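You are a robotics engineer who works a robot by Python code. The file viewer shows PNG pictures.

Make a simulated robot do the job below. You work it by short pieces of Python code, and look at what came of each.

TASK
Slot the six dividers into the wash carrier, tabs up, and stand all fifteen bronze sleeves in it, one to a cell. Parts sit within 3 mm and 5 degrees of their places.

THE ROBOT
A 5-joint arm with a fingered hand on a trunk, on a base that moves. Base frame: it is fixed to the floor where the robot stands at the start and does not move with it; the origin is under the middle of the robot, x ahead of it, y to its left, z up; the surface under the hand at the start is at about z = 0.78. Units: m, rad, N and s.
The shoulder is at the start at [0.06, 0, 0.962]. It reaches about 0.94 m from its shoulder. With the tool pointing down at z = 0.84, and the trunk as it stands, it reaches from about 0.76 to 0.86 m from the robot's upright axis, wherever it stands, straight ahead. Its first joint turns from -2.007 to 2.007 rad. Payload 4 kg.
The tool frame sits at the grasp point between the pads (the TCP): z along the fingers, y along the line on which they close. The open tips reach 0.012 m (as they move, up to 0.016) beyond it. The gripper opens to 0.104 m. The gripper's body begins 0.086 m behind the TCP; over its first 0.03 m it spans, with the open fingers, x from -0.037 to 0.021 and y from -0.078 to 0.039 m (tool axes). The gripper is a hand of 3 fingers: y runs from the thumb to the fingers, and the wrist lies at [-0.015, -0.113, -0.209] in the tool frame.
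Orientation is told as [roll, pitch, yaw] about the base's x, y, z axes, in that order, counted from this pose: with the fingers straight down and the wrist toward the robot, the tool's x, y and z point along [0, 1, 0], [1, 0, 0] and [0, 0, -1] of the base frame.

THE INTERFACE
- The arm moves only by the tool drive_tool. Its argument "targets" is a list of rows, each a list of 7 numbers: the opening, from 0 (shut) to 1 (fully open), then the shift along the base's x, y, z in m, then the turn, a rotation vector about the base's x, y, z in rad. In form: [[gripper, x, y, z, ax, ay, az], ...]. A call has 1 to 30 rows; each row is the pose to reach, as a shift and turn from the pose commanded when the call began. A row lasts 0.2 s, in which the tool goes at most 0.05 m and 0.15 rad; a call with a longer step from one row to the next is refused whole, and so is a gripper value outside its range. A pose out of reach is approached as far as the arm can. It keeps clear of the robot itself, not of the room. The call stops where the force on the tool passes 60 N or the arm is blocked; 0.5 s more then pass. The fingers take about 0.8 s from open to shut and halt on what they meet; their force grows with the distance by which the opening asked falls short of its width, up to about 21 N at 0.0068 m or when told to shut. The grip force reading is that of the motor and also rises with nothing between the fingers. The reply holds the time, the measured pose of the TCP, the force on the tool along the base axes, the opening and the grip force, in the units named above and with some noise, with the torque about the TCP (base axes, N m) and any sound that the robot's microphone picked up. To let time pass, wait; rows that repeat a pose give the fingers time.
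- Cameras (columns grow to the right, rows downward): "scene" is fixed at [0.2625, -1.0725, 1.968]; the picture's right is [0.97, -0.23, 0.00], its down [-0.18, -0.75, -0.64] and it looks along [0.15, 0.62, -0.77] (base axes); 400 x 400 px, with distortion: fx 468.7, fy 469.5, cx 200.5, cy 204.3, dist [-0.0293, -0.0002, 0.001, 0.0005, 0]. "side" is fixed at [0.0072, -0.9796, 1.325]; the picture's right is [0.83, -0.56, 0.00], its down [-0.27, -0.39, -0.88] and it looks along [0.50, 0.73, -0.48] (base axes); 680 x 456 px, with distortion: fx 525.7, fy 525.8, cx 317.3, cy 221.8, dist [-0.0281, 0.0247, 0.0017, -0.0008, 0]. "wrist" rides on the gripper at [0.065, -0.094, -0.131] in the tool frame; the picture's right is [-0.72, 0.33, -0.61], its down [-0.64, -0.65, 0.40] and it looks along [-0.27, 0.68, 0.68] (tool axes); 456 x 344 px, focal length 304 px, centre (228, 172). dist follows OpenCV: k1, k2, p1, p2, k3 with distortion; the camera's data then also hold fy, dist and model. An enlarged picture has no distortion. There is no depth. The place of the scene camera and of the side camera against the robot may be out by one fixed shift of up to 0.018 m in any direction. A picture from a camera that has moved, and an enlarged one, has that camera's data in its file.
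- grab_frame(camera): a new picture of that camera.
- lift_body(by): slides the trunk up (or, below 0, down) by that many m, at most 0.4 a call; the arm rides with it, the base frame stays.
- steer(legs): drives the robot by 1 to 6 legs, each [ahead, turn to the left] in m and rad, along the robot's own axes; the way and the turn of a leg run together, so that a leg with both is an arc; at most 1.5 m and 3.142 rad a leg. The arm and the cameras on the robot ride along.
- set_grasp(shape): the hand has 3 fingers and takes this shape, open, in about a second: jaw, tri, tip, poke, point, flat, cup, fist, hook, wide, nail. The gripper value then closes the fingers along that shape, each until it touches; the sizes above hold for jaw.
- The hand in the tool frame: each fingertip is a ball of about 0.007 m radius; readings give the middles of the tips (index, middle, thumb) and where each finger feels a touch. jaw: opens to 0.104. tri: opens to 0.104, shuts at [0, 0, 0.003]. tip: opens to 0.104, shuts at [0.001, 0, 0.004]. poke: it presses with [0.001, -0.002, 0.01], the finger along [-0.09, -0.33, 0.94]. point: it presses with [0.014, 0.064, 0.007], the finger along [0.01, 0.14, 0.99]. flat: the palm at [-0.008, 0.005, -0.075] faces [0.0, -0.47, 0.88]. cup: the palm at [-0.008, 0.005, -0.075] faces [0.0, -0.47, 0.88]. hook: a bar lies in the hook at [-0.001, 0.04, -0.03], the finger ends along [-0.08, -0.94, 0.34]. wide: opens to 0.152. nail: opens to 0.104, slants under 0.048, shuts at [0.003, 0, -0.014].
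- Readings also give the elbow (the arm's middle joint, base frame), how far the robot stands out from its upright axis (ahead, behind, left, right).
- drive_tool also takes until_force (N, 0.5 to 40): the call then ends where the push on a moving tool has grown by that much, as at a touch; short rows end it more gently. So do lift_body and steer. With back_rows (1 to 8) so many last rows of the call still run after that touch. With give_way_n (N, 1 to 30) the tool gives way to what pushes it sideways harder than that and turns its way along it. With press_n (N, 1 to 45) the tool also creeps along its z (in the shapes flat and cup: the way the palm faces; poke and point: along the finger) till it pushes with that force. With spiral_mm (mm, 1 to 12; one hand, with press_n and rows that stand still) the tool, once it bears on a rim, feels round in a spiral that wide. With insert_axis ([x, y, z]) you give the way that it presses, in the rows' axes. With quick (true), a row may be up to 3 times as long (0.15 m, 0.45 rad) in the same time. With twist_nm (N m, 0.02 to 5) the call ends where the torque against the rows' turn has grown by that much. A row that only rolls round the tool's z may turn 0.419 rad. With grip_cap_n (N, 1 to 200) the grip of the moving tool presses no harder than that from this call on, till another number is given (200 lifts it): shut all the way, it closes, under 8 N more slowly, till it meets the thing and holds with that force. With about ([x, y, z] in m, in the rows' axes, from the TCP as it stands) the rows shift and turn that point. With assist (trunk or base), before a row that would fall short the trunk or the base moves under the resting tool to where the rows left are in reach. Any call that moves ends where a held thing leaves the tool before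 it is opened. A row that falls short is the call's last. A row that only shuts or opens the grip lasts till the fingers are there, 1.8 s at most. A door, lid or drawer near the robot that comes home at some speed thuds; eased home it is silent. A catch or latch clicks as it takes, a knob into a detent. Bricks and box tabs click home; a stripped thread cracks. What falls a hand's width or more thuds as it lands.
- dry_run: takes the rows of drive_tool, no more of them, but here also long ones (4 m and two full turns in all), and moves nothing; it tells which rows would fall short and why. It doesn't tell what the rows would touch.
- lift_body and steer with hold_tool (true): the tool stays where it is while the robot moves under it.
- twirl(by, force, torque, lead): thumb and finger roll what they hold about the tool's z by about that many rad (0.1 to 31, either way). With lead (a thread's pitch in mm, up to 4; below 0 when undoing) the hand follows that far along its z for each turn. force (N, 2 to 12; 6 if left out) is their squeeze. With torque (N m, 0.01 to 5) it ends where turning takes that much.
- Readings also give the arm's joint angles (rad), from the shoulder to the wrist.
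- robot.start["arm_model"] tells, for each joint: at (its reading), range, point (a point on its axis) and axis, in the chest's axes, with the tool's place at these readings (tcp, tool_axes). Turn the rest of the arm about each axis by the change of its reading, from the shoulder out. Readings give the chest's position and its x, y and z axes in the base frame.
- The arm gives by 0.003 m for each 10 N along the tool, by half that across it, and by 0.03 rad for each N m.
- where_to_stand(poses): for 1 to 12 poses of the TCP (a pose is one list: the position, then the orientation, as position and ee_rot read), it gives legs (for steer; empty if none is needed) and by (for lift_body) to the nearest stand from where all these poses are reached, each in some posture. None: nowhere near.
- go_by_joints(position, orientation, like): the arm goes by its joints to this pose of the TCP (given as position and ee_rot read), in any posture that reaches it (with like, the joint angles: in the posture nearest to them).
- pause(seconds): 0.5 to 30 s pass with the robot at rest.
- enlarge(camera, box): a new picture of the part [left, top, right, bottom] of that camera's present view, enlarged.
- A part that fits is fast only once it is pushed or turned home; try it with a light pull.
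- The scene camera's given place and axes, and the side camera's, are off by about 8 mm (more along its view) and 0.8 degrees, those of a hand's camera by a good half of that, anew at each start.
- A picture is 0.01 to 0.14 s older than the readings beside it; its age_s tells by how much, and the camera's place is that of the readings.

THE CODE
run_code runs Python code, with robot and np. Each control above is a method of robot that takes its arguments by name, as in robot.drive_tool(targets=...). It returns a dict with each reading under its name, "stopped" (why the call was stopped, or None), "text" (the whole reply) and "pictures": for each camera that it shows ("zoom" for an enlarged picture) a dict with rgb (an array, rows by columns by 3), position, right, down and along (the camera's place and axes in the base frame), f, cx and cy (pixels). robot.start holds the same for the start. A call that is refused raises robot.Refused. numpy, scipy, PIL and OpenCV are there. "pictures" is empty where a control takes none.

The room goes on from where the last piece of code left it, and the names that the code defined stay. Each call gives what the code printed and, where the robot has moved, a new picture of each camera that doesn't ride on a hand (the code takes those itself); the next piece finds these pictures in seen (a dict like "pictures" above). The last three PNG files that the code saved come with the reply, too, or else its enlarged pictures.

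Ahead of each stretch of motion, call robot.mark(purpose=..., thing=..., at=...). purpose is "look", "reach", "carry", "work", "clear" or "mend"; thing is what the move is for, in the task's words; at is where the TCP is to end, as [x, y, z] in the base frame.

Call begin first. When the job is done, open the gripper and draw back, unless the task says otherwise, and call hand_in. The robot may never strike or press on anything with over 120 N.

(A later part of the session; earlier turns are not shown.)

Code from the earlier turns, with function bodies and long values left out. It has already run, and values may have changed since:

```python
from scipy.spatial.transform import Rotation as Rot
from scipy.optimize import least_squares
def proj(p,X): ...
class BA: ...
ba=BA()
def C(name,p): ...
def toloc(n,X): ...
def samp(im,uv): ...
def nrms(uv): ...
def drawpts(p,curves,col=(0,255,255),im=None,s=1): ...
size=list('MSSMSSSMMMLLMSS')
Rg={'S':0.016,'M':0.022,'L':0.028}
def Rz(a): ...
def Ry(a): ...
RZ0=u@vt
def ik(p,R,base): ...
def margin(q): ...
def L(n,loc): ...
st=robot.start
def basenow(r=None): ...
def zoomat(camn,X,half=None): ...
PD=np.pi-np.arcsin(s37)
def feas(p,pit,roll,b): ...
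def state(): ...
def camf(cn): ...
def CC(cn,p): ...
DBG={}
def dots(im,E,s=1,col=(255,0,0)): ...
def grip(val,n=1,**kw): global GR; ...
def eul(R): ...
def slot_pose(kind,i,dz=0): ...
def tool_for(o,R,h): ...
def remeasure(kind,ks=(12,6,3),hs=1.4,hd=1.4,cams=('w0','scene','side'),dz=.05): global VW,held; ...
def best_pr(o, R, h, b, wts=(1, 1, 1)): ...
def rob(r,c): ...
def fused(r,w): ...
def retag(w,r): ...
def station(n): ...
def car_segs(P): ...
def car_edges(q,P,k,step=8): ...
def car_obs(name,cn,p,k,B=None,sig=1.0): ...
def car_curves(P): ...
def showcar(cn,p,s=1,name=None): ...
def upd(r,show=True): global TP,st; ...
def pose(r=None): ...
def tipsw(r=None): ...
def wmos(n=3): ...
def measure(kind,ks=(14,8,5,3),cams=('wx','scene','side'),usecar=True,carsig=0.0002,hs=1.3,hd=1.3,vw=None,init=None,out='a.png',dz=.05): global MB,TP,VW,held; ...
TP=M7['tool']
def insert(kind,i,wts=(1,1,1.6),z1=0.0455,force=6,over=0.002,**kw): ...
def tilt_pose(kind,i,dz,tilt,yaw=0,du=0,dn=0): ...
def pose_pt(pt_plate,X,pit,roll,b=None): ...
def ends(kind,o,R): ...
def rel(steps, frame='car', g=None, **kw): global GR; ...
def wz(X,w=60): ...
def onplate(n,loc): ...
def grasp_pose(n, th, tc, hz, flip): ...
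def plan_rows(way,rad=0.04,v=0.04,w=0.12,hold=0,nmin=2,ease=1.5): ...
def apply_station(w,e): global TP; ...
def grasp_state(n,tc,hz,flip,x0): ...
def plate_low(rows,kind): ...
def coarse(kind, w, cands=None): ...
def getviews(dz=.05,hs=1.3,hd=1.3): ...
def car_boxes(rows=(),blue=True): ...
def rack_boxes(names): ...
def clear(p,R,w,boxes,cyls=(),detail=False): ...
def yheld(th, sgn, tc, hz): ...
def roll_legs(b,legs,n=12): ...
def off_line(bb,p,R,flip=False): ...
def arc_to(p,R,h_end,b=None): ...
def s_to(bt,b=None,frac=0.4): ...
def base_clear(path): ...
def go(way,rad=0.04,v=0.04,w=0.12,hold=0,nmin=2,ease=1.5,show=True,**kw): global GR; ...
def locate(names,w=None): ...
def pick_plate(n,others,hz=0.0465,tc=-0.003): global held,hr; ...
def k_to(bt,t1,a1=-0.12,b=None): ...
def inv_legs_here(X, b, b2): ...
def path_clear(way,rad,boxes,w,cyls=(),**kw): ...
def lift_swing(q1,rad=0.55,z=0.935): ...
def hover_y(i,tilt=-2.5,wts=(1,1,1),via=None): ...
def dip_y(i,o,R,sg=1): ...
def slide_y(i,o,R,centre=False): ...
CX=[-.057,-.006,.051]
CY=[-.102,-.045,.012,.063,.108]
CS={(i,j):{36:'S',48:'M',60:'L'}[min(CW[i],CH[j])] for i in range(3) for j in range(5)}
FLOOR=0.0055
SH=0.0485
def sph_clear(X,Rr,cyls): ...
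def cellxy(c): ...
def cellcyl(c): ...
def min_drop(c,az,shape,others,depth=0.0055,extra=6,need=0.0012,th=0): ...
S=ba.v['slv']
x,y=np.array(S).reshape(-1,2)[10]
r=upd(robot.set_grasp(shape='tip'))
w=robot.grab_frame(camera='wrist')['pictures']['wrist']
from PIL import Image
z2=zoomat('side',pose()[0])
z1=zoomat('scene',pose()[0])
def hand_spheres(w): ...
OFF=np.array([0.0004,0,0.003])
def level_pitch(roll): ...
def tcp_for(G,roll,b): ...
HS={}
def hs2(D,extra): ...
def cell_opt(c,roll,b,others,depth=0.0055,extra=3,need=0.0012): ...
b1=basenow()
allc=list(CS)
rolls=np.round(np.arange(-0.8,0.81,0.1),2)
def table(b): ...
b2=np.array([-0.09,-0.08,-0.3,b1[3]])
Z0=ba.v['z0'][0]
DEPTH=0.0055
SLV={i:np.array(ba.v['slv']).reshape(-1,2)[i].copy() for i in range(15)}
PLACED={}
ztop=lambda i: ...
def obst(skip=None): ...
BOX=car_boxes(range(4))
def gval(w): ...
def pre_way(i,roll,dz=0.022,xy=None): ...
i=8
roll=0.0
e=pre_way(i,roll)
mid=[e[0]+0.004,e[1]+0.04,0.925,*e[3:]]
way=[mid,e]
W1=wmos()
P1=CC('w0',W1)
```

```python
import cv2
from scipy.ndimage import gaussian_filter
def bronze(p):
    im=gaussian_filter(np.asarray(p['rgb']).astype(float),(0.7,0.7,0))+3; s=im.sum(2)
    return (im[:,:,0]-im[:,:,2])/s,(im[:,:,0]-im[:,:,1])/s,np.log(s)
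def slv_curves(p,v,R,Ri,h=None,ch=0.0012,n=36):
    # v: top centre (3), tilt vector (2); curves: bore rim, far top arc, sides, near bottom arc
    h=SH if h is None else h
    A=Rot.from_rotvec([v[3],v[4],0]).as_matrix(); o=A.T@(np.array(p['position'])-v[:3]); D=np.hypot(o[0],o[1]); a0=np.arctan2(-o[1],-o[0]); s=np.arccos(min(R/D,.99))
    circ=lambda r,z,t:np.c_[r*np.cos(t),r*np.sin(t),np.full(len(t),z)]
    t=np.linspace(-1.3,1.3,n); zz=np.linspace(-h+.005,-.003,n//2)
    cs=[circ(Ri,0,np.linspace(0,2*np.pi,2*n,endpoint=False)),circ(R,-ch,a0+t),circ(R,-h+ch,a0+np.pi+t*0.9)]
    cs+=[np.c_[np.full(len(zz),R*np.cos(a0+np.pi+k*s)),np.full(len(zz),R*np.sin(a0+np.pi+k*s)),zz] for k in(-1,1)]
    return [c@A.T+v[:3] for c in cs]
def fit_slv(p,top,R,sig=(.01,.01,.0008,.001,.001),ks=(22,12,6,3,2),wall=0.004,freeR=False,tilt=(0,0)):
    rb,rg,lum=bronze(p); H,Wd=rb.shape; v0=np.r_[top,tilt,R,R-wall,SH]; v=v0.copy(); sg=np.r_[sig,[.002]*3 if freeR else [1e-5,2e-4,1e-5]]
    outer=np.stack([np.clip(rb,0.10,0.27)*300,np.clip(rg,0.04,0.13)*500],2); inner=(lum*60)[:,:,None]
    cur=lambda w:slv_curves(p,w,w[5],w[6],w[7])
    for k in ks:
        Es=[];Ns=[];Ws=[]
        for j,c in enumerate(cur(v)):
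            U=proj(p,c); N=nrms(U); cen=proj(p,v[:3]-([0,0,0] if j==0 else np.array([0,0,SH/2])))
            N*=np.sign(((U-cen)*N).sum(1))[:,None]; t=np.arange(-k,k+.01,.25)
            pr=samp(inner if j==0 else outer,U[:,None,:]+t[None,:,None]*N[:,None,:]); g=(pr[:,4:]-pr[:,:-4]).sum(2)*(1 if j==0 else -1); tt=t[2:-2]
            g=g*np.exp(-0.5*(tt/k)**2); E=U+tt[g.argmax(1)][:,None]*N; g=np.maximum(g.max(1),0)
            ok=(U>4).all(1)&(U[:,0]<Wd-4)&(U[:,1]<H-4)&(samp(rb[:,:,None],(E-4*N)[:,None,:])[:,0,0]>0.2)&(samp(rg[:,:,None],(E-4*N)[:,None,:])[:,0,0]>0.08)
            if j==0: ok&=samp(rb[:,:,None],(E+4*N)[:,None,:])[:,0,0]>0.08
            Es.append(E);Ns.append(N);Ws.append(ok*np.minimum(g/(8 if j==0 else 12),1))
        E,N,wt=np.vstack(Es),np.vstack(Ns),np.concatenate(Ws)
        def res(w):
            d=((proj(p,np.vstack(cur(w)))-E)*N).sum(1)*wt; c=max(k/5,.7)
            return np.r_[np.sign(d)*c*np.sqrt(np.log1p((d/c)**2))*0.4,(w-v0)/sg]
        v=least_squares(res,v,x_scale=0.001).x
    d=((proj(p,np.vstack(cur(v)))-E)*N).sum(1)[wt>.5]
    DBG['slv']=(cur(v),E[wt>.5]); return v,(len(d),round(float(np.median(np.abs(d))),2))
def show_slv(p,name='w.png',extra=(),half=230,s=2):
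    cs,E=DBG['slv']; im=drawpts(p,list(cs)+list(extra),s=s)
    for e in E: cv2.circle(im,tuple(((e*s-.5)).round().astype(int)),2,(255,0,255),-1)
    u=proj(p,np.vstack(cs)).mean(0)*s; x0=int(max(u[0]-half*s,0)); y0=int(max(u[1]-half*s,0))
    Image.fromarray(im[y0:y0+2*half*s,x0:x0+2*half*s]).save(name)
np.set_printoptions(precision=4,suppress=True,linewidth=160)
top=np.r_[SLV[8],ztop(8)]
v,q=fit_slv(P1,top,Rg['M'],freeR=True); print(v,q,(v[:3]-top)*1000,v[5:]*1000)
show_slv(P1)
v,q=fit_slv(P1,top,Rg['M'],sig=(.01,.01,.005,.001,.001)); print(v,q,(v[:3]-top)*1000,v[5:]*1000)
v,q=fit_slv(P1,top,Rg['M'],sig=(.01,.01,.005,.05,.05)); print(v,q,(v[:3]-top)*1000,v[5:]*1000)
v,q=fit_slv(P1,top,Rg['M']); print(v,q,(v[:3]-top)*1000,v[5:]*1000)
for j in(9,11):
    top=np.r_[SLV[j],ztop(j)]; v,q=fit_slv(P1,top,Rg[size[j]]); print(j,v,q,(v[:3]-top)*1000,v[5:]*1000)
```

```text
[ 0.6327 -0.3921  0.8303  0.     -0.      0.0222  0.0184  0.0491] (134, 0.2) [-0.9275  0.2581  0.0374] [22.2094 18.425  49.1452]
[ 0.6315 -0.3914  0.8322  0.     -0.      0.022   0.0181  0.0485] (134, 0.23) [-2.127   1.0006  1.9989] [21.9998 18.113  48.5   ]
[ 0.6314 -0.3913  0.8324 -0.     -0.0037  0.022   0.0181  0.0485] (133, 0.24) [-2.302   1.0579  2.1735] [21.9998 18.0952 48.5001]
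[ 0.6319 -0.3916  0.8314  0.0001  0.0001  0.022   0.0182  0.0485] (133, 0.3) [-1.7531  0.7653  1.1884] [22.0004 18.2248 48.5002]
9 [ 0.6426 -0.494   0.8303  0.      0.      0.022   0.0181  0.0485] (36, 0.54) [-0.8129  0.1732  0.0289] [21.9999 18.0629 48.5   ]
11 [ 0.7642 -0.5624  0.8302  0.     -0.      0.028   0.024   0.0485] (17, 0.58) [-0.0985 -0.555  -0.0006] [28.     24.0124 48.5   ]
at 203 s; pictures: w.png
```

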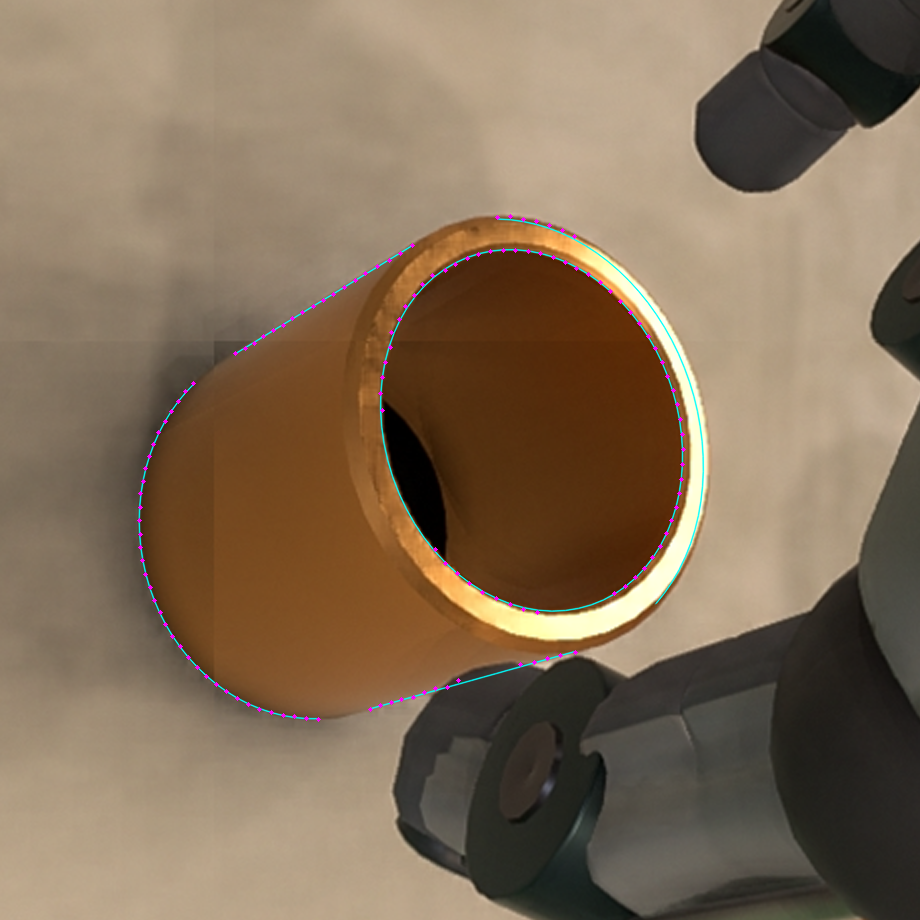

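```python
SH=0.049; OFF=np.array([0.0,-0.0008,0.0033])
def fitS(p,top,sz,**kw): return fit_slv(p,top,Rg[sz]+0.0002,wall=0.0038,**kw)
def look_slv(i,show=True):
    global Wl,Pl
    Wl=wmos(); Pl=CC('w0',Wl); top=np.r_[SLV[i],ztop(i)]
    v,q=fitS(Pl,top,size[i],sig=(.01,.01,.0005,.001,.001)); print('sleeve',i,v[:3],q,'shift mm',(v[:3]-top)*1000,'Ri',v[6]*1000)
    if show: show_slv(Pl)
    return v,q
v,q=look_slv(8,False); SLV[8]=v[:2].copy()
e=pre_way(8,0.0,0); e[2]+=v[2]-ztop(8)
robot.mark(purpose="reach",thing="bronze sleeve",at=[float(x) for x in e[:3]])
go([e],v=0.015,ease=1.0)
r=grip(0.0,grip_cap_n=10); print(r['text'])
W2=wmos(); P2=CC('w0',W2)
v2,q=fitS(P2,v[:3],'M',sig=(.01,.01,.002,.02,.02)); print(v2,q,'in tool mm',pose()[1].T@(v2[:3]-pose()[0])*1000); show_slv(P2)
```

```text
sleeve 8 [ 0.6325 -0.392   0.8306] (137, 0.22) shift mm [-1.1485  0.3853 -0.0902] Ri 18.373947041397365
stop: None | t 203.7 p [ 0.6336 -0.3914  0.8272] rot [0.001, 0.003, 0.065] F [-0.3, -0.5, -0.8] M [-0.01, 0.03, 0.01] w 0.0618 gf 0.1
    rows 3 margin 0.66 err mm [ 0.236   0.487  -1.2086] pitch/roll err [0.0032 0.0028] chest z 1.0625
stop: None | t 205.4 p [ 0.6336 -0.3914  0.827 ] rot [0.001, 0.003, 0.065] F [0.7, 0.3, -0.6] M [0.01, 0.0, 0.04] w 0.0381 gf 9.9
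    {'mean force': [0.37, 0.02, -0.08], 'touch': [[-0.001, 0.0211, 0.0043], None, [-0.0002, -0.0239, 0.003]]}
    tips [[0.0004, 0.0253, 0.0043], [-0.0095, -0.0039, -0.0515], [0.0, -0.0277, 0.0027]]
time: 205.4
position: [0.634, -0.391, 0.8264]
ee_rot: [0.001, 0.003, 0.065]
wrist_force: [0.7, 0.3, -0.6]
mean force: [0.37, 0.02, -0.08]
moment: [0.01, 0.0, 0.04]
grip_width: 0.0381
grip_force: 9.9
shape: tip
fingertips: [[0.0004, 0.0253, 0.0043], [-0.0095, -0.0039, -0.0515], [0.0, -0.0277, 0.0027]]
touch: [[-0.001, 0.0211, 0.0043], -, [-0.0002, -0.0239, 0.003]]
joint angles: [-0.944, 0.648, 0.0, 1.897, 0.0, -0.045, 0.002]
elbow: [0.2902, -0.4275, 1.3074]
joints allow a turn about the tool's z of: [0.0, 0.0]
trunk travel left (down, up): [-0.575, 0.415]
robot x, y, heading: [0.02, -0.3989, -0.883]
stands out: [0.429, 0.286, 0.523, 0.326]
chest position: [0.0201, -0.3985, 1.0625]
chest axes: [[0.6381, -0.7699, 0.0], [0.7699, 0.6381, -0.0003], [0.0003, 0.0002, 1.0]]
[ 0.631  -0.3912  0.8298  0.001  -0.0008  0.0222  0.0183  0.049 ] (119, 0.25) in tool mm [ 0.3651 -2.5507 -2.7795]
at 205 s; pictures: scene, side, w.png
```

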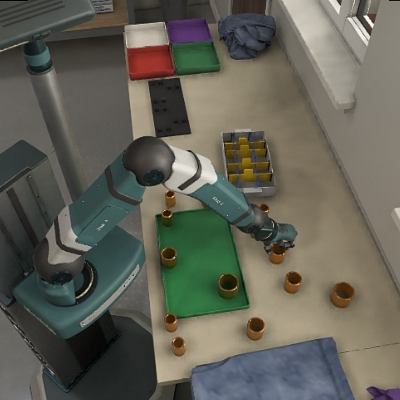

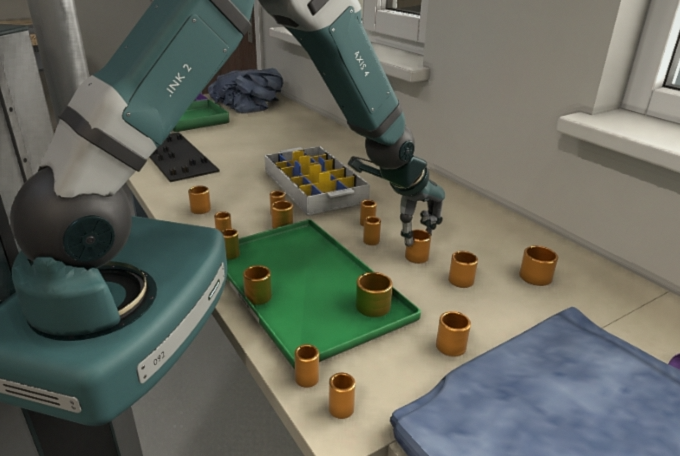

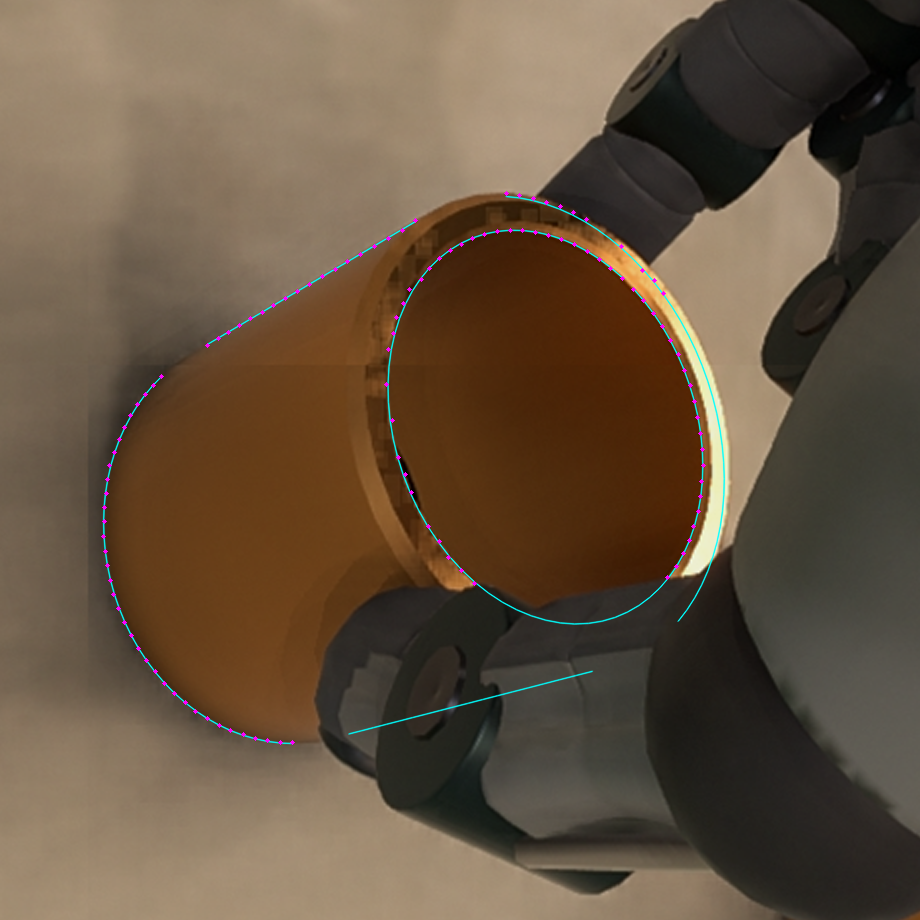

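```python
def held(v):
    # sleeve top centre and axis in the tool frame
    p,R=pose(); return R.T@(v[:3]-p),R.T@Rot.from_rotvec([v[3],v[4],0]).as_matrix()[:,2]
def place_way(c,roll,zb,H,pit=None):
    # TCP so that the held sleeve's bottom centre is over the cell, zb above the table
    b=basenow(); pit=level_pitch(roll) if pit is None else pit; G=np.r_[cellxy(c),Z0+zb]; p=G+[0,0,SH]; hb=H[0]-H[1]*SH
    for _ in range(4): p=G-feas(p,pit,roll,b)@hb
    return [*p,pit,roll,0.0]
H=held(v2); H=(np.array([0.0,-0.0016,-0.002]),H[1]); print(H)
c=(2,1); e=place_way(c,0.0,0.055,H); s=state(); zc=Z0+0.078+SH-0.002
way=[[s[0],s[1],zc,s[3],s[4],0],[e[0],e[1],zc,*e[3:]],e]
print(path_clear(way,0.03,BOX,40,obst(8)))
robot.mark(purpose="carry",thing="bronze sleeve",at=[float(e[0]),float(e[1]),float(e[2]-0.043)])
go(way,rad=0.03,v=0.035,ease=2.0)
print(st['fingertips'],st.get('touch'))
W3=wmos(); P3=CC('w0',W3); p,R=pose()
v3,q=fitS(P3,p+R@H[0],'M',sig=(.004,.004,.002,.03,.03)); print(v3,q,held(v3)); show_slv(P3,half=400,s=1)
```

```text
(array([ 0.    , -0.0016, -0.002 ]), array([-0.0001, -0.0041, -1.    ]))
(np.float64(34.2), 'yeltab0', 'thumb0')
stop: None | t 208.9 p [ 0.6934 -0.0677  0.8842] rot [-0.007, -0.003, 0.522] F [1.6, -0.8, -2.1] M [0.02, 0.0, -0.01] w 0.037 gf 9.8
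    {'touch': [[-0.0008, 0.0203, 0.0039], None, [-0.0013, -0.0232, 0.0028]]}
    rows 14 margin 0.56 err mm [ 0.4994 -0.3183  0.5031] pitch/roll err [-0.0043 -0.0083] chest z 1.0625
[[0.0004, 0.0253, 0.0043], [-0.0089, -0.0027, -0.0597], [0.0, -0.0295, 0.0034]] [[-0.0008, 0.0203, 0.0039], None, [-0.0013, -0.0232, 0.0028]]
[ 0.6904 -0.0698  0.8873  0.0017 -0.0124  0.0222  0.0182  0.049 ] (121, 0.39) (array([-0.0002, -0.0037, -0.0031]), array([-0.0013, -0.0073, -1.    ]))
at 209 s; pictures: scene, side, w.png
```

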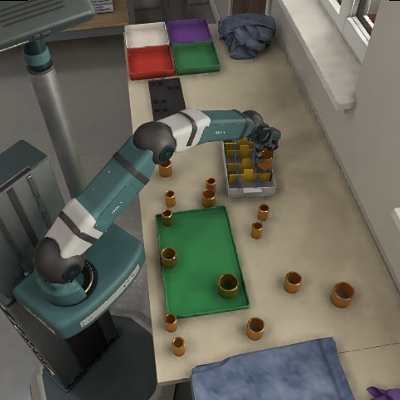

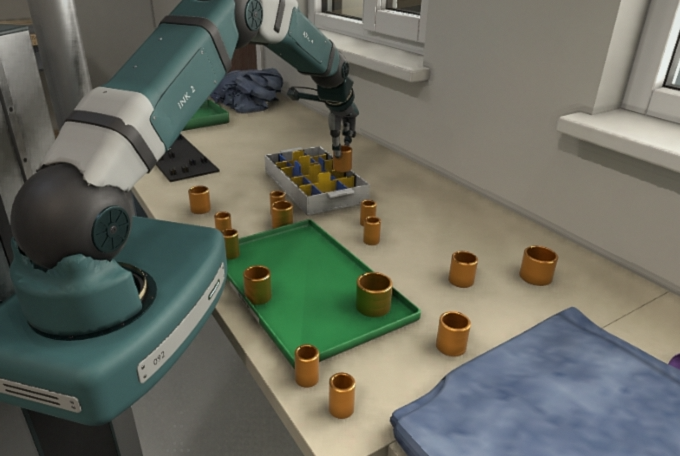

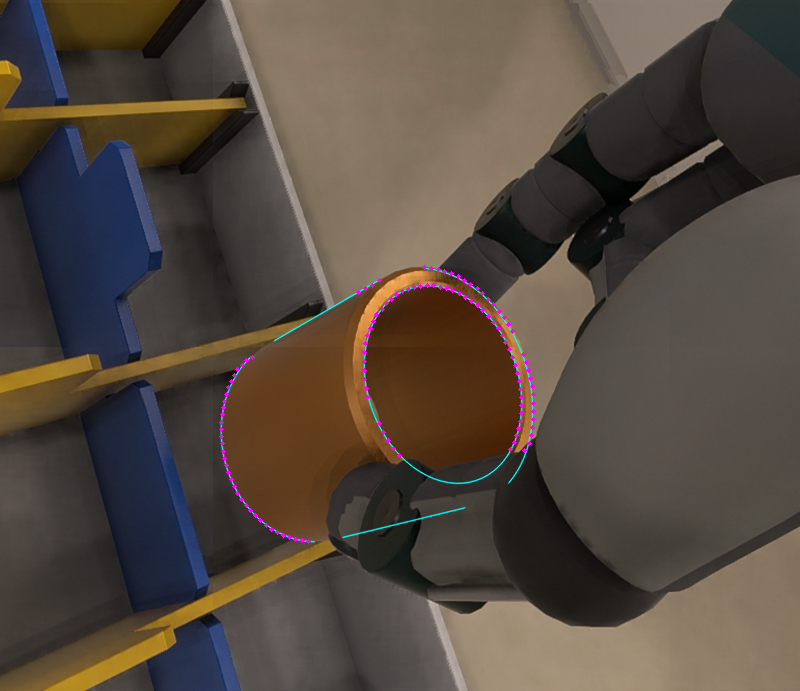

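```python
def station(W,ks=(9,5,3),free_car=False):
    B=BA(); B.add('wx',np.zeros(6),[.0012]*3+[.001]*3)
    if free_car: B.add('car',ba.v['car'].copy(),[free_car,free_car,free_car*5,1e-6,1e-6,1e-6])
    for k in ks: car_obs('cwx','wx',W,k,B); B.solve(show=False)
    f=B.obs[0][1](B.v); q=camf('wx')({**ba.v,**B.v},W)
    print('station mm/mrad',B.v['wx']*1000,'sd',B.sd['wx']*1000,'n',len(DBG['cwx']),'rms %.2f'%np.sqrt(np.mean(f**2)))
    return q,B
def grid_curves():
    P=ba.v; cs=[]
    for x in P['gx']:
        for s in(-1,1): cs.append([[x+s*.0015,-.13,.0415],[x+s*.0015,.13,.0415]])
    for y in P['gy']:
        for s in(-1,1): cs.append([[-.074,y+s*.0015,.0415],[.074,y+s*.0015,.0415]])
    cs.append([[-.075,-.132,.0457],[.075,-.132,.0457],[.075,.132,.0457],[-.075,.132,.0457],[-.075,-.132,.0457]])
    return [np.array([L('car',x) for x in c]) for c in cs]
def bottom(v): return v[:3]-Rot.from_rotvec([v[3],v[4],0]).as_matrix()[:,2]*SH
def incell(X,c): return (toloc('car',X)[0]-[CX[c[0]],CY[c[1]],0])*1000
q3,B3=station(W3)
v3,q=fitS(q3,v3[:3],'M',sig=(.004,.004,.002,.03,.03)); print('wrist: top',incell(v3[:3],c),'bottom',incell(bottom(v3),c),q)
im=drawpts(q3,grid_curves()); dots(im,DBG['cwx'],1,(0,255,0)); Image.fromarray(im).save('w.png')
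ims=[]
for cn in('scene','side'):
    z=C(cn,zoomat(cn,v3[:3]-[0,0,.03],1.0)); vv,q=fitS(z,v3[:3],'M',sig=(.004,.004,.0003,.003,.003),ks=(10,6,3,2)); print(cn,'top',incell(vv[:3],c),'bottom',incell(bottom(vv),c),q)
    show_slv(z,cn+'.png',grid_curves(),half=200,s=2)
```

```text
station mm/mrad [ 1.0415  0.8876  0.607   0.047  -0.0616  0.1387] sd [0.2999 0.3076 0.2862 0.8689 0.9464 0.7457] n 161 rms 0.20
wrist: top [ -0.4936  -0.8209 106.5154] bottom [ 0.2397 -0.5961 57.5214] (121, 0.47)
scene top [  0.7639  -3.0391 106.5146] bottom [ 0.7623 -3.0422 57.5146] (122, 0.4)
side top [ -0.8617  -5.5603 106.4756] bottom [-0.8564 -5.5594 57.4756] (113, 0.48)
at 209 s; pictures: w.png, scene.png, side.png
```

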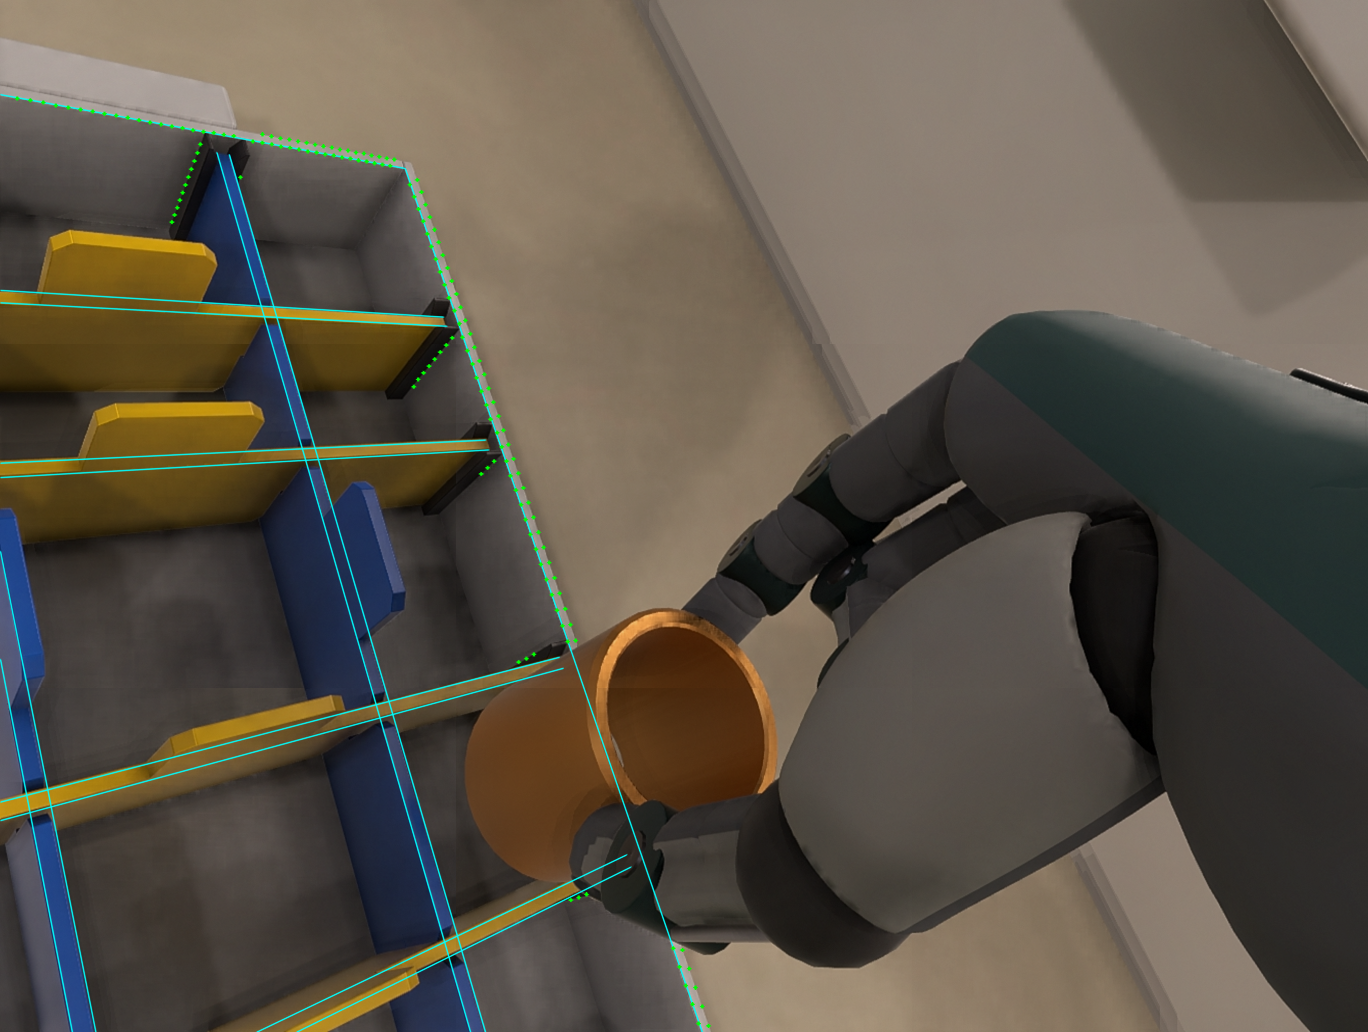

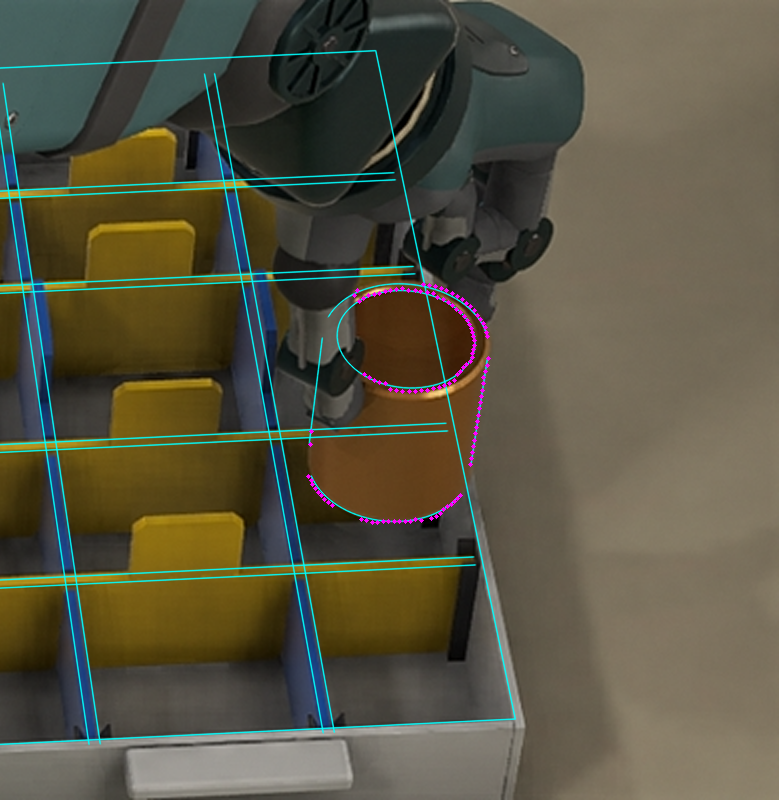

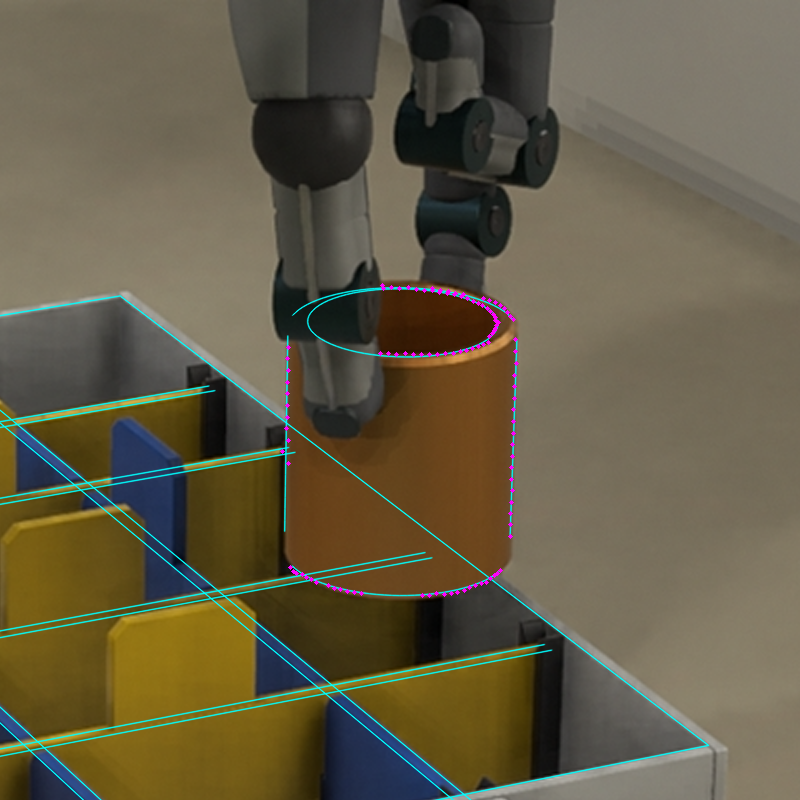

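```python
def tri_rays(rays,prior,psig):
    A=np.diag(1/np.array(psig,float)**2); bb=A@prior
    for o,x,s in rays:
        d=(x-o)/np.linalg.norm(x-o); M=(np.eye(3)-np.outer(d,d))/s**2; A=A+M; bb=bb+M@x
    X=np.linalg.solve(A,bb)
    return X,[round(float(np.linalg.norm(np.cross(X-o,(x-o)/np.linalg.norm(x-o))))*1000,2) for o,x,s in rays]
def gauge(c,sz,H,W=None,pics=True):
    # place of the held sleeve against the carrier, from all three cameras
    global TP,Wg
    Wg=W=wmos() if W is None else W; q,B=station(W); apply_station(W,B.v['wx']); p,R=pose(); top=p+R@H[0]
    ax=R@H[1]; tl=(-ax[1],ax[0])
    v,n=fitS(q,top,sz,sig=(.004,.004,.002,.03,.03),tilt=tl); ax=Rot.from_rotvec([v[3],v[4],0]).as_matrix()[:,2]
    if pics: show_slv(q,'w.png',grid_curves(),half=380,s=1)
    rays=[(np.array(q['position']),v[:3]-ax*SH/2,.0003)]; info=[n]
    for cn in('scene','side'):
        z=C(cn,zoomat(cn,top-[0,0,.03],1.0)); vv,n=fitS(z,top,sz,sig=(.004,.004,.002,.002,.002),ks=(10,6,3,2),tilt=v[3:5]); info.append(n)
        if n[0]>35 and n[1]<0.9: rays.append((np.array(z['position']),vv[:3]-ax*SH/2,.0006))
        if pics: show_slv(z,cn+'.png',grid_curves(),half=130,s=2)
    mid,rs=tri_rays(rays,top-ax*SH/2,[.002,.002,.0015]); top=mid+ax*SH/2; bot=mid-ax*SH/2
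    H=(R.T@(top-p),R.T@ax)
    print('fits',info,'ray misses',rs,'| wrist-only top',incell(v[:3],c)); print('top',incell(top,c),'bottom',incell(bot,c),'in tool',H[0]*1000,'tilt deg',np.degrees(v[3:5]),'tips mid y',(st['fingertips'][0][1]+st['fingertips'][2][1])*500)
    return H,top,bot
def sink(c,H,shift,need=0.001):
    # how far the tool may go down: to the floor, or till the fingers are 1 mm off the carrier and its sleeves
    p,R=pose(); D=Rg[CS[c]]*2000; a=[hand_spheres(w) for w in(D-6,D+1)]; X=np.vstack([s[0] for s in a]); Rr=np.concatenate([s[1] for s in a]); kp=X[:,2]>-0.06
    X=X[kp]@R.T+p+shift; Rr=Rr[kp]; cy=[cellcyl(o) for o in PLACED if o!=c]; full=(p+R@(H[0]-H[1]*SH))[2]-Z0-FLOOR
    for d in np.arange(0.02,full+0.0006,0.00025):
        if sph_clear(X-[0,0,d],Rr,cy)<need: break
    return d,full-d
def lower(c,H,top,bot,f=2.5,need=0.001):
    sh=np.r_[cellxy(c)-(0.7*bot+0.3*top)[:2],0]; d,drop=sink(c,H,sh,need); print('shift',sh*1000,'down',d*1000,'left',drop*1000)
    n=int(np.ceil(d/0.005)); rows=[[0.0,*map(float,sh*min((k+1)/2,1)-[0,0,d*(k+1)/n]),0,0,0] for k in range(n)]
    z=pose()[0][2]; r=upd(robot.drive_tool(targets=rows,until_force=f)); print('went down',(z-pose()[0][2])*1000,st['fingertips']); return r
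H=(np.array([-0.0005,-0.002,-0.0015]),H[1])
H,top,bot=gauge(c,'M',H,W3,pics=False)
r=lower(c,H,top,bot)
z=zoomat('side',L('car',[CX[2],CY[1],.05]),0.7); Image.fromarray(z['rgb']).save('side.png')
w=robot.enlarge(camera='wrist',box=[100,170,330,344])['pictures']['zoom']; Image.fromarray(w['rgb']).resize((912,688)).save('w.png')
```

```text
station mm/mrad [ 1.0415  0.8876  0.607   0.047  -0.0616  0.1387] sd [0.2999 0.3076 0.2862 0.8689 0.9464 0.7457] n 161 rms 0.20
fits [(119, 0.35), (117, 0.48), (114, 0.27)] ray misses [0.04, 0.14, 0.31] | wrist-only top [ -0.182   -0.8023 106.1369]
top [  1.2986  -0.7664 104.2434] bottom [ 1.9024 -0.5559 55.2476] in tool [-1.1488 -2.5137 -1.1312] tilt deg [ 0.1284 -0.7366] tips mid y -2.0999999999999996
shift [-1.5981  0.8901  0.    ] down 46.25000000000003 left 3.4976108644147392
stop: None | t 211.4 p [ 0.6918 -0.0672  0.8383] rot [-0.005, -0.003, 0.521] F [-1.8, -0.2, -0.5] M [0.0, -0.02, 0.02] w 0.0377 gf 10.0
    {'touch': [[-0.0001, 0.0216, 0.0044], None, [-0.0018, -0.0241, 0.0031]]}
went down 46.59928939376145 [[0.0004, 0.0244, 0.0039], [-0.0089, -0.0027, -0.0597], [-0.001, -0.0278, 0.0028]]
at 211 s; pictures: scene, side, side.png, w.png
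```

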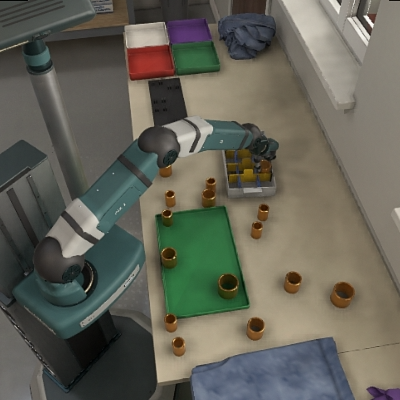

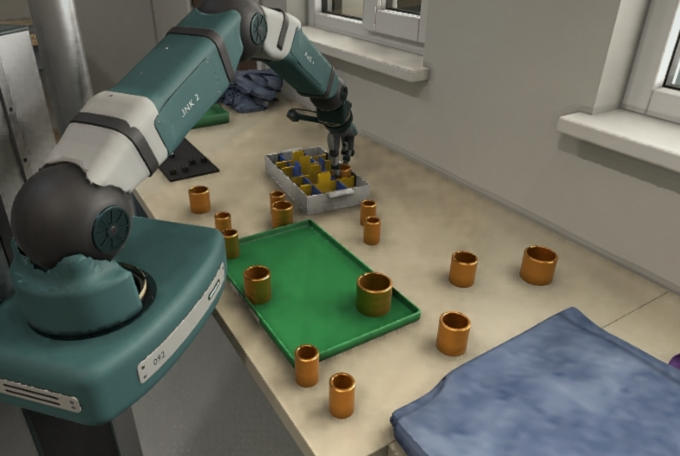

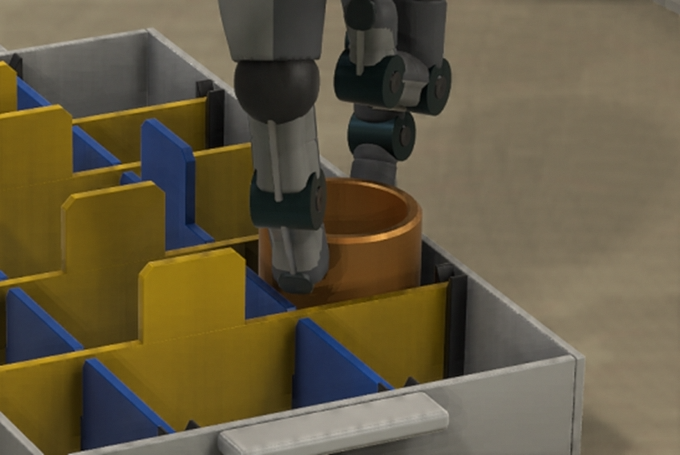

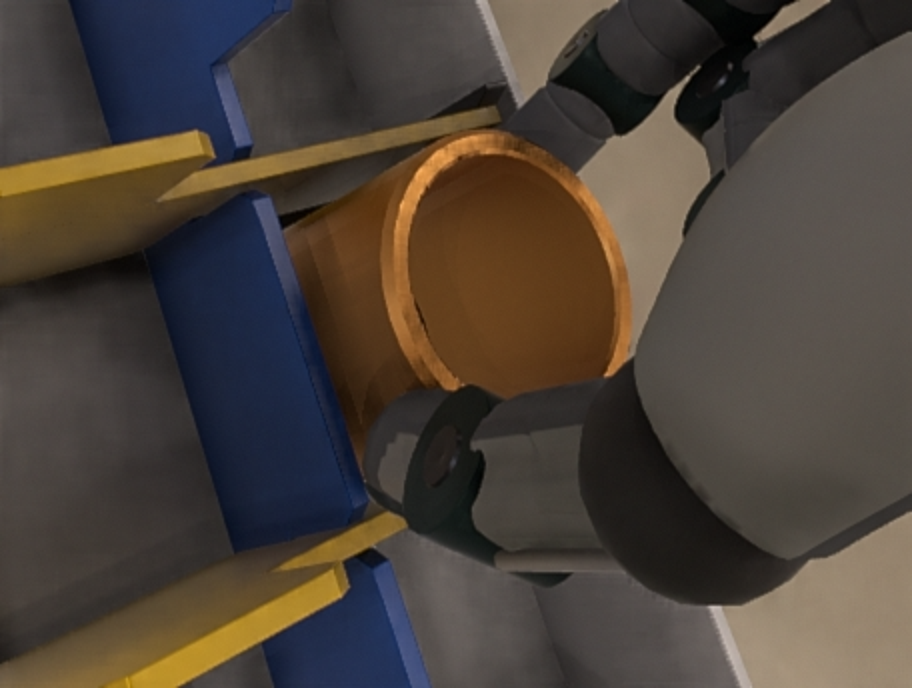

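```python
p=pose()[0]; robot.mark(purpose="clear",thing="bronze sleeve",at=[float(p[0]),float(p[1]),float(p[2]+0.06)])
r=rel([[0,0,.1],[0,0,.2],[0,0,.3]],g=gval(0.044)); print(st['fingertips'])
PLACED[(2,1)]=8
z=C('side',zoomat('side',L('car',[CX[2],CY[1],.05]),0.7))
W=wmos(); q,B=station(W); top=np.r_[cellxy(c),Z0+FLOOR+SH]
v,n=fitS(q,top,'M',sig=(.004,.004,.003,.002,.002)); print(incell(v[:3],c),n); show_slv(q,'w.png',grid_curves(),half=380,s=1)
vv,n=fitS(z,top,'M',sig=(.002,.002,.003,.002,.002),ks=(10,6,3,2)); print(incell(vv[:3],c),n); show_slv(z,'side.png',half=200,s=2)
X,rs=tri_rays([(np.array(q['position']),v[:3],.0003),(np.array(z['position']),vv[:3],.0005)],top,[.003]*3); print(incell(X,c),rs)
```

```text
stop: None | t 212.5 p [ 0.6918 -0.0671  0.8394] rot [-0.001, -0.004, 0.521] F [-0.5, 0.2, 0.0] M [-0.02, -0.03, -0.03] w 0.043 gf 0.0
    {'touch': [None, None, [-0.0029, -0.025, 0.0028]]}
[[0.0, 0.027, 0.0041], [-0.0089, -0.0027, -0.0597], [-0.0009, -0.0319, 0.0031]]
station mm/mrad [ 0.4159  0.3747  0.0701 -0.2174  0.037   0.2212] sd [0.2888 0.2749 0.259  0.8163 0.9746 0.8302] n 131 rms 0.22
[-2.6065 -1.8979 56.6531] (91, 0.46)
[ 0.0229  0.139  54.4831] (65, 0.55)
[-1.2193 -1.8508 55.2122] [0.11, 0.3]
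at 213 s; pictures: scene, side, w.png, side.png
```

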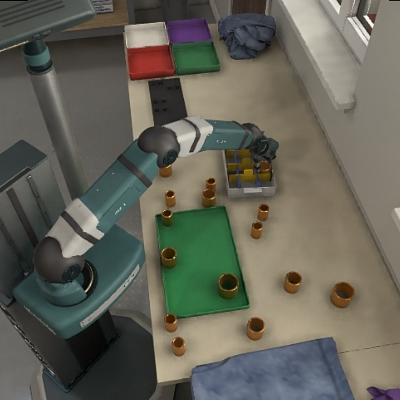

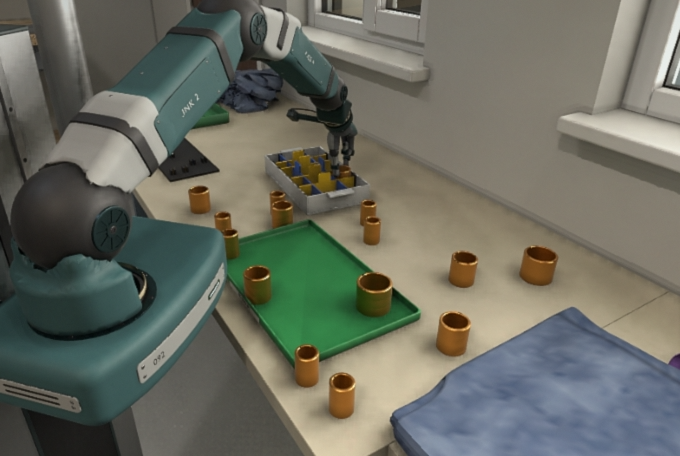

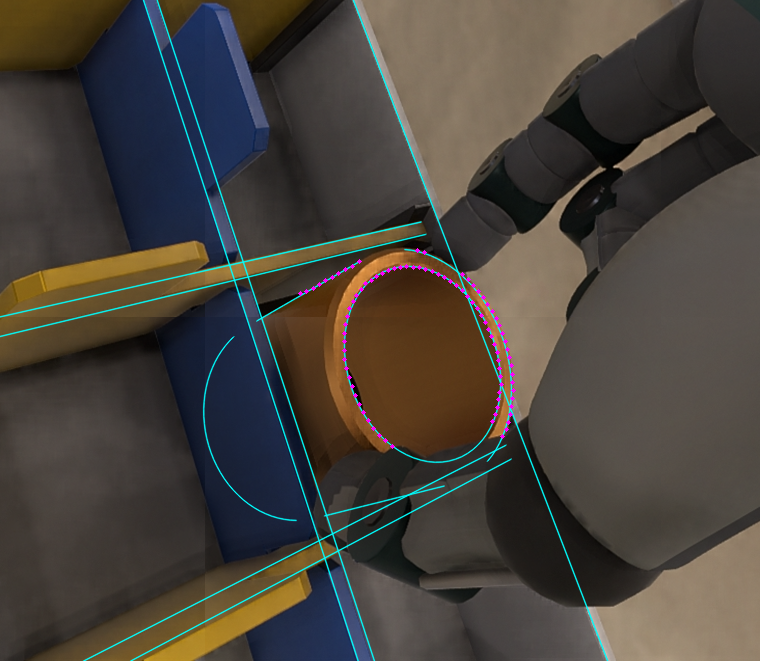

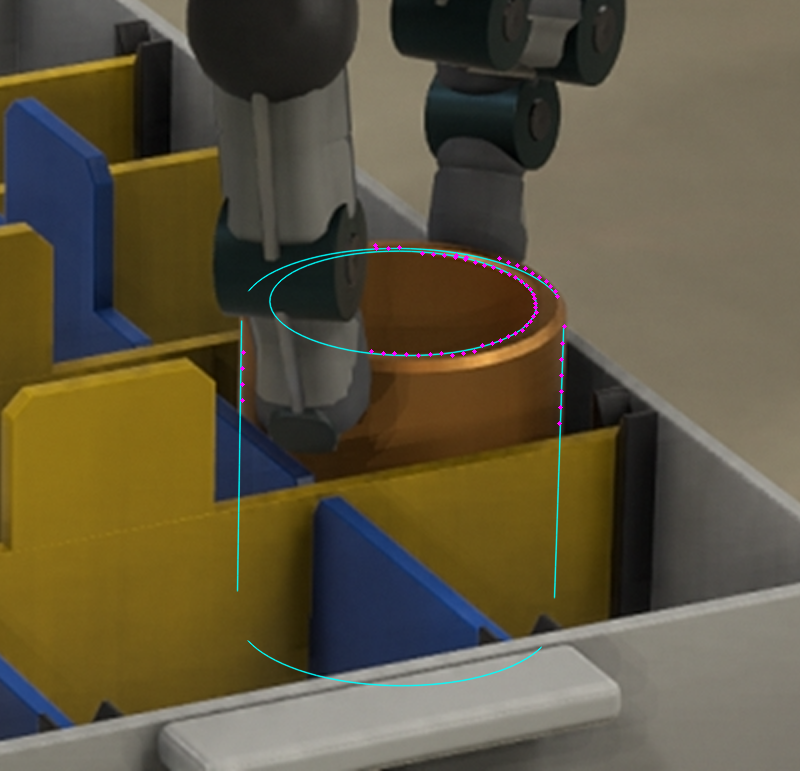

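```python
OFF=np.array([0.0,-0.0012,0.0033]); DEPTH=0.0062
def reach(i,roll,grel=None,zc=None,v=0.045,via=()):
    s=state(); e=pre_way(i,roll); zc=Z0+0.100 if zc is None else zc; grel=s[5] if grel is None else grel
    way=[[s[0],s[1],s[2]+0.004,s[3],s[4],grel],[s[0],s[1],zc+0.008,s[3],s[4],grel],*via,[e[0],e[1],zc,*e[3:]],e]
    rows,_=plan_rows(way,0.03,0.008,0.03); p0,R0=pose()
    cl=min(clear(p0+rw[1:4],Rot.from_rotvec(rw[4:]).as_matrix()@R0,rw[0]*104,BOX,obst()) for rw in rows if np.linalg.norm(rw[1:4])>0.03); print('clear',cl); assert cl[0]>4
    robot.mark(purpose="reach",thing="bronze sleeve",at=[float(e[0]),float(e[1]),float(e[2]-0.022)])
    return go(way,rad=0.03,v=v,w=0.13,ease=2.0)
def pick(i,roll,v):
    global H
    SLV[i]=v[:2].copy(); e=pre_way(i,roll,0); b=basenow()
    cl=clear(np.array(e[:3]),feas(e[:3],e[3],e[4],b),e[5]*104,BOX,obst(i)); print('clear at grasp',cl); assert cl[0]>2
    robot.mark(purpose="reach",thing="bronze sleeve",at=[float(x) for x in e[:3]])
    go([e],v=0.015,ease=1.0); grip(0.0,grip_cap_n=10)
    p,R=pose(); ym=(st['fingertips'][0][1]+st['fingertips'][2][1])/2
    W=wmos(); q=CC('w0',W); v2,n=fitS(q,np.r_[SLV[i],ztop(i)],size[i],sig=(.004,.004,.0007,.02,.02)); H=held(v2); show_slv(q)
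    print('held',H[0]*1000,H[1],n,'tips mid',ym*1000); return H
i=10; roll=0.0
reach(i,roll,grel=gval(0.050))
v,q=look_slv(i)
```

```text
clear (np.float64(14.0), 's10', 'thumb0')
stop: None | t 215.8 p [ 0.4629 -0.4675  0.8553] rot [0.001, -0.001, -0.094] F [0.0, -0.8, -1.0] M [-0.01, 0.01, 0.01] w 0.0735 gf 0.0
    rows 14 margin 0.07 err mm [-0.4531  0.2518  0.6459] pitch/roll err [-0.0013  0.0028] chest z 1.0619
sleeve 10 [ 0.4612 -0.4669  0.8355] (67, 0.5) shift mm [-0.946   0.7599 -0.0325] Ri 24.319042362703403
at 216 s; pictures: scene, side, w.png
```

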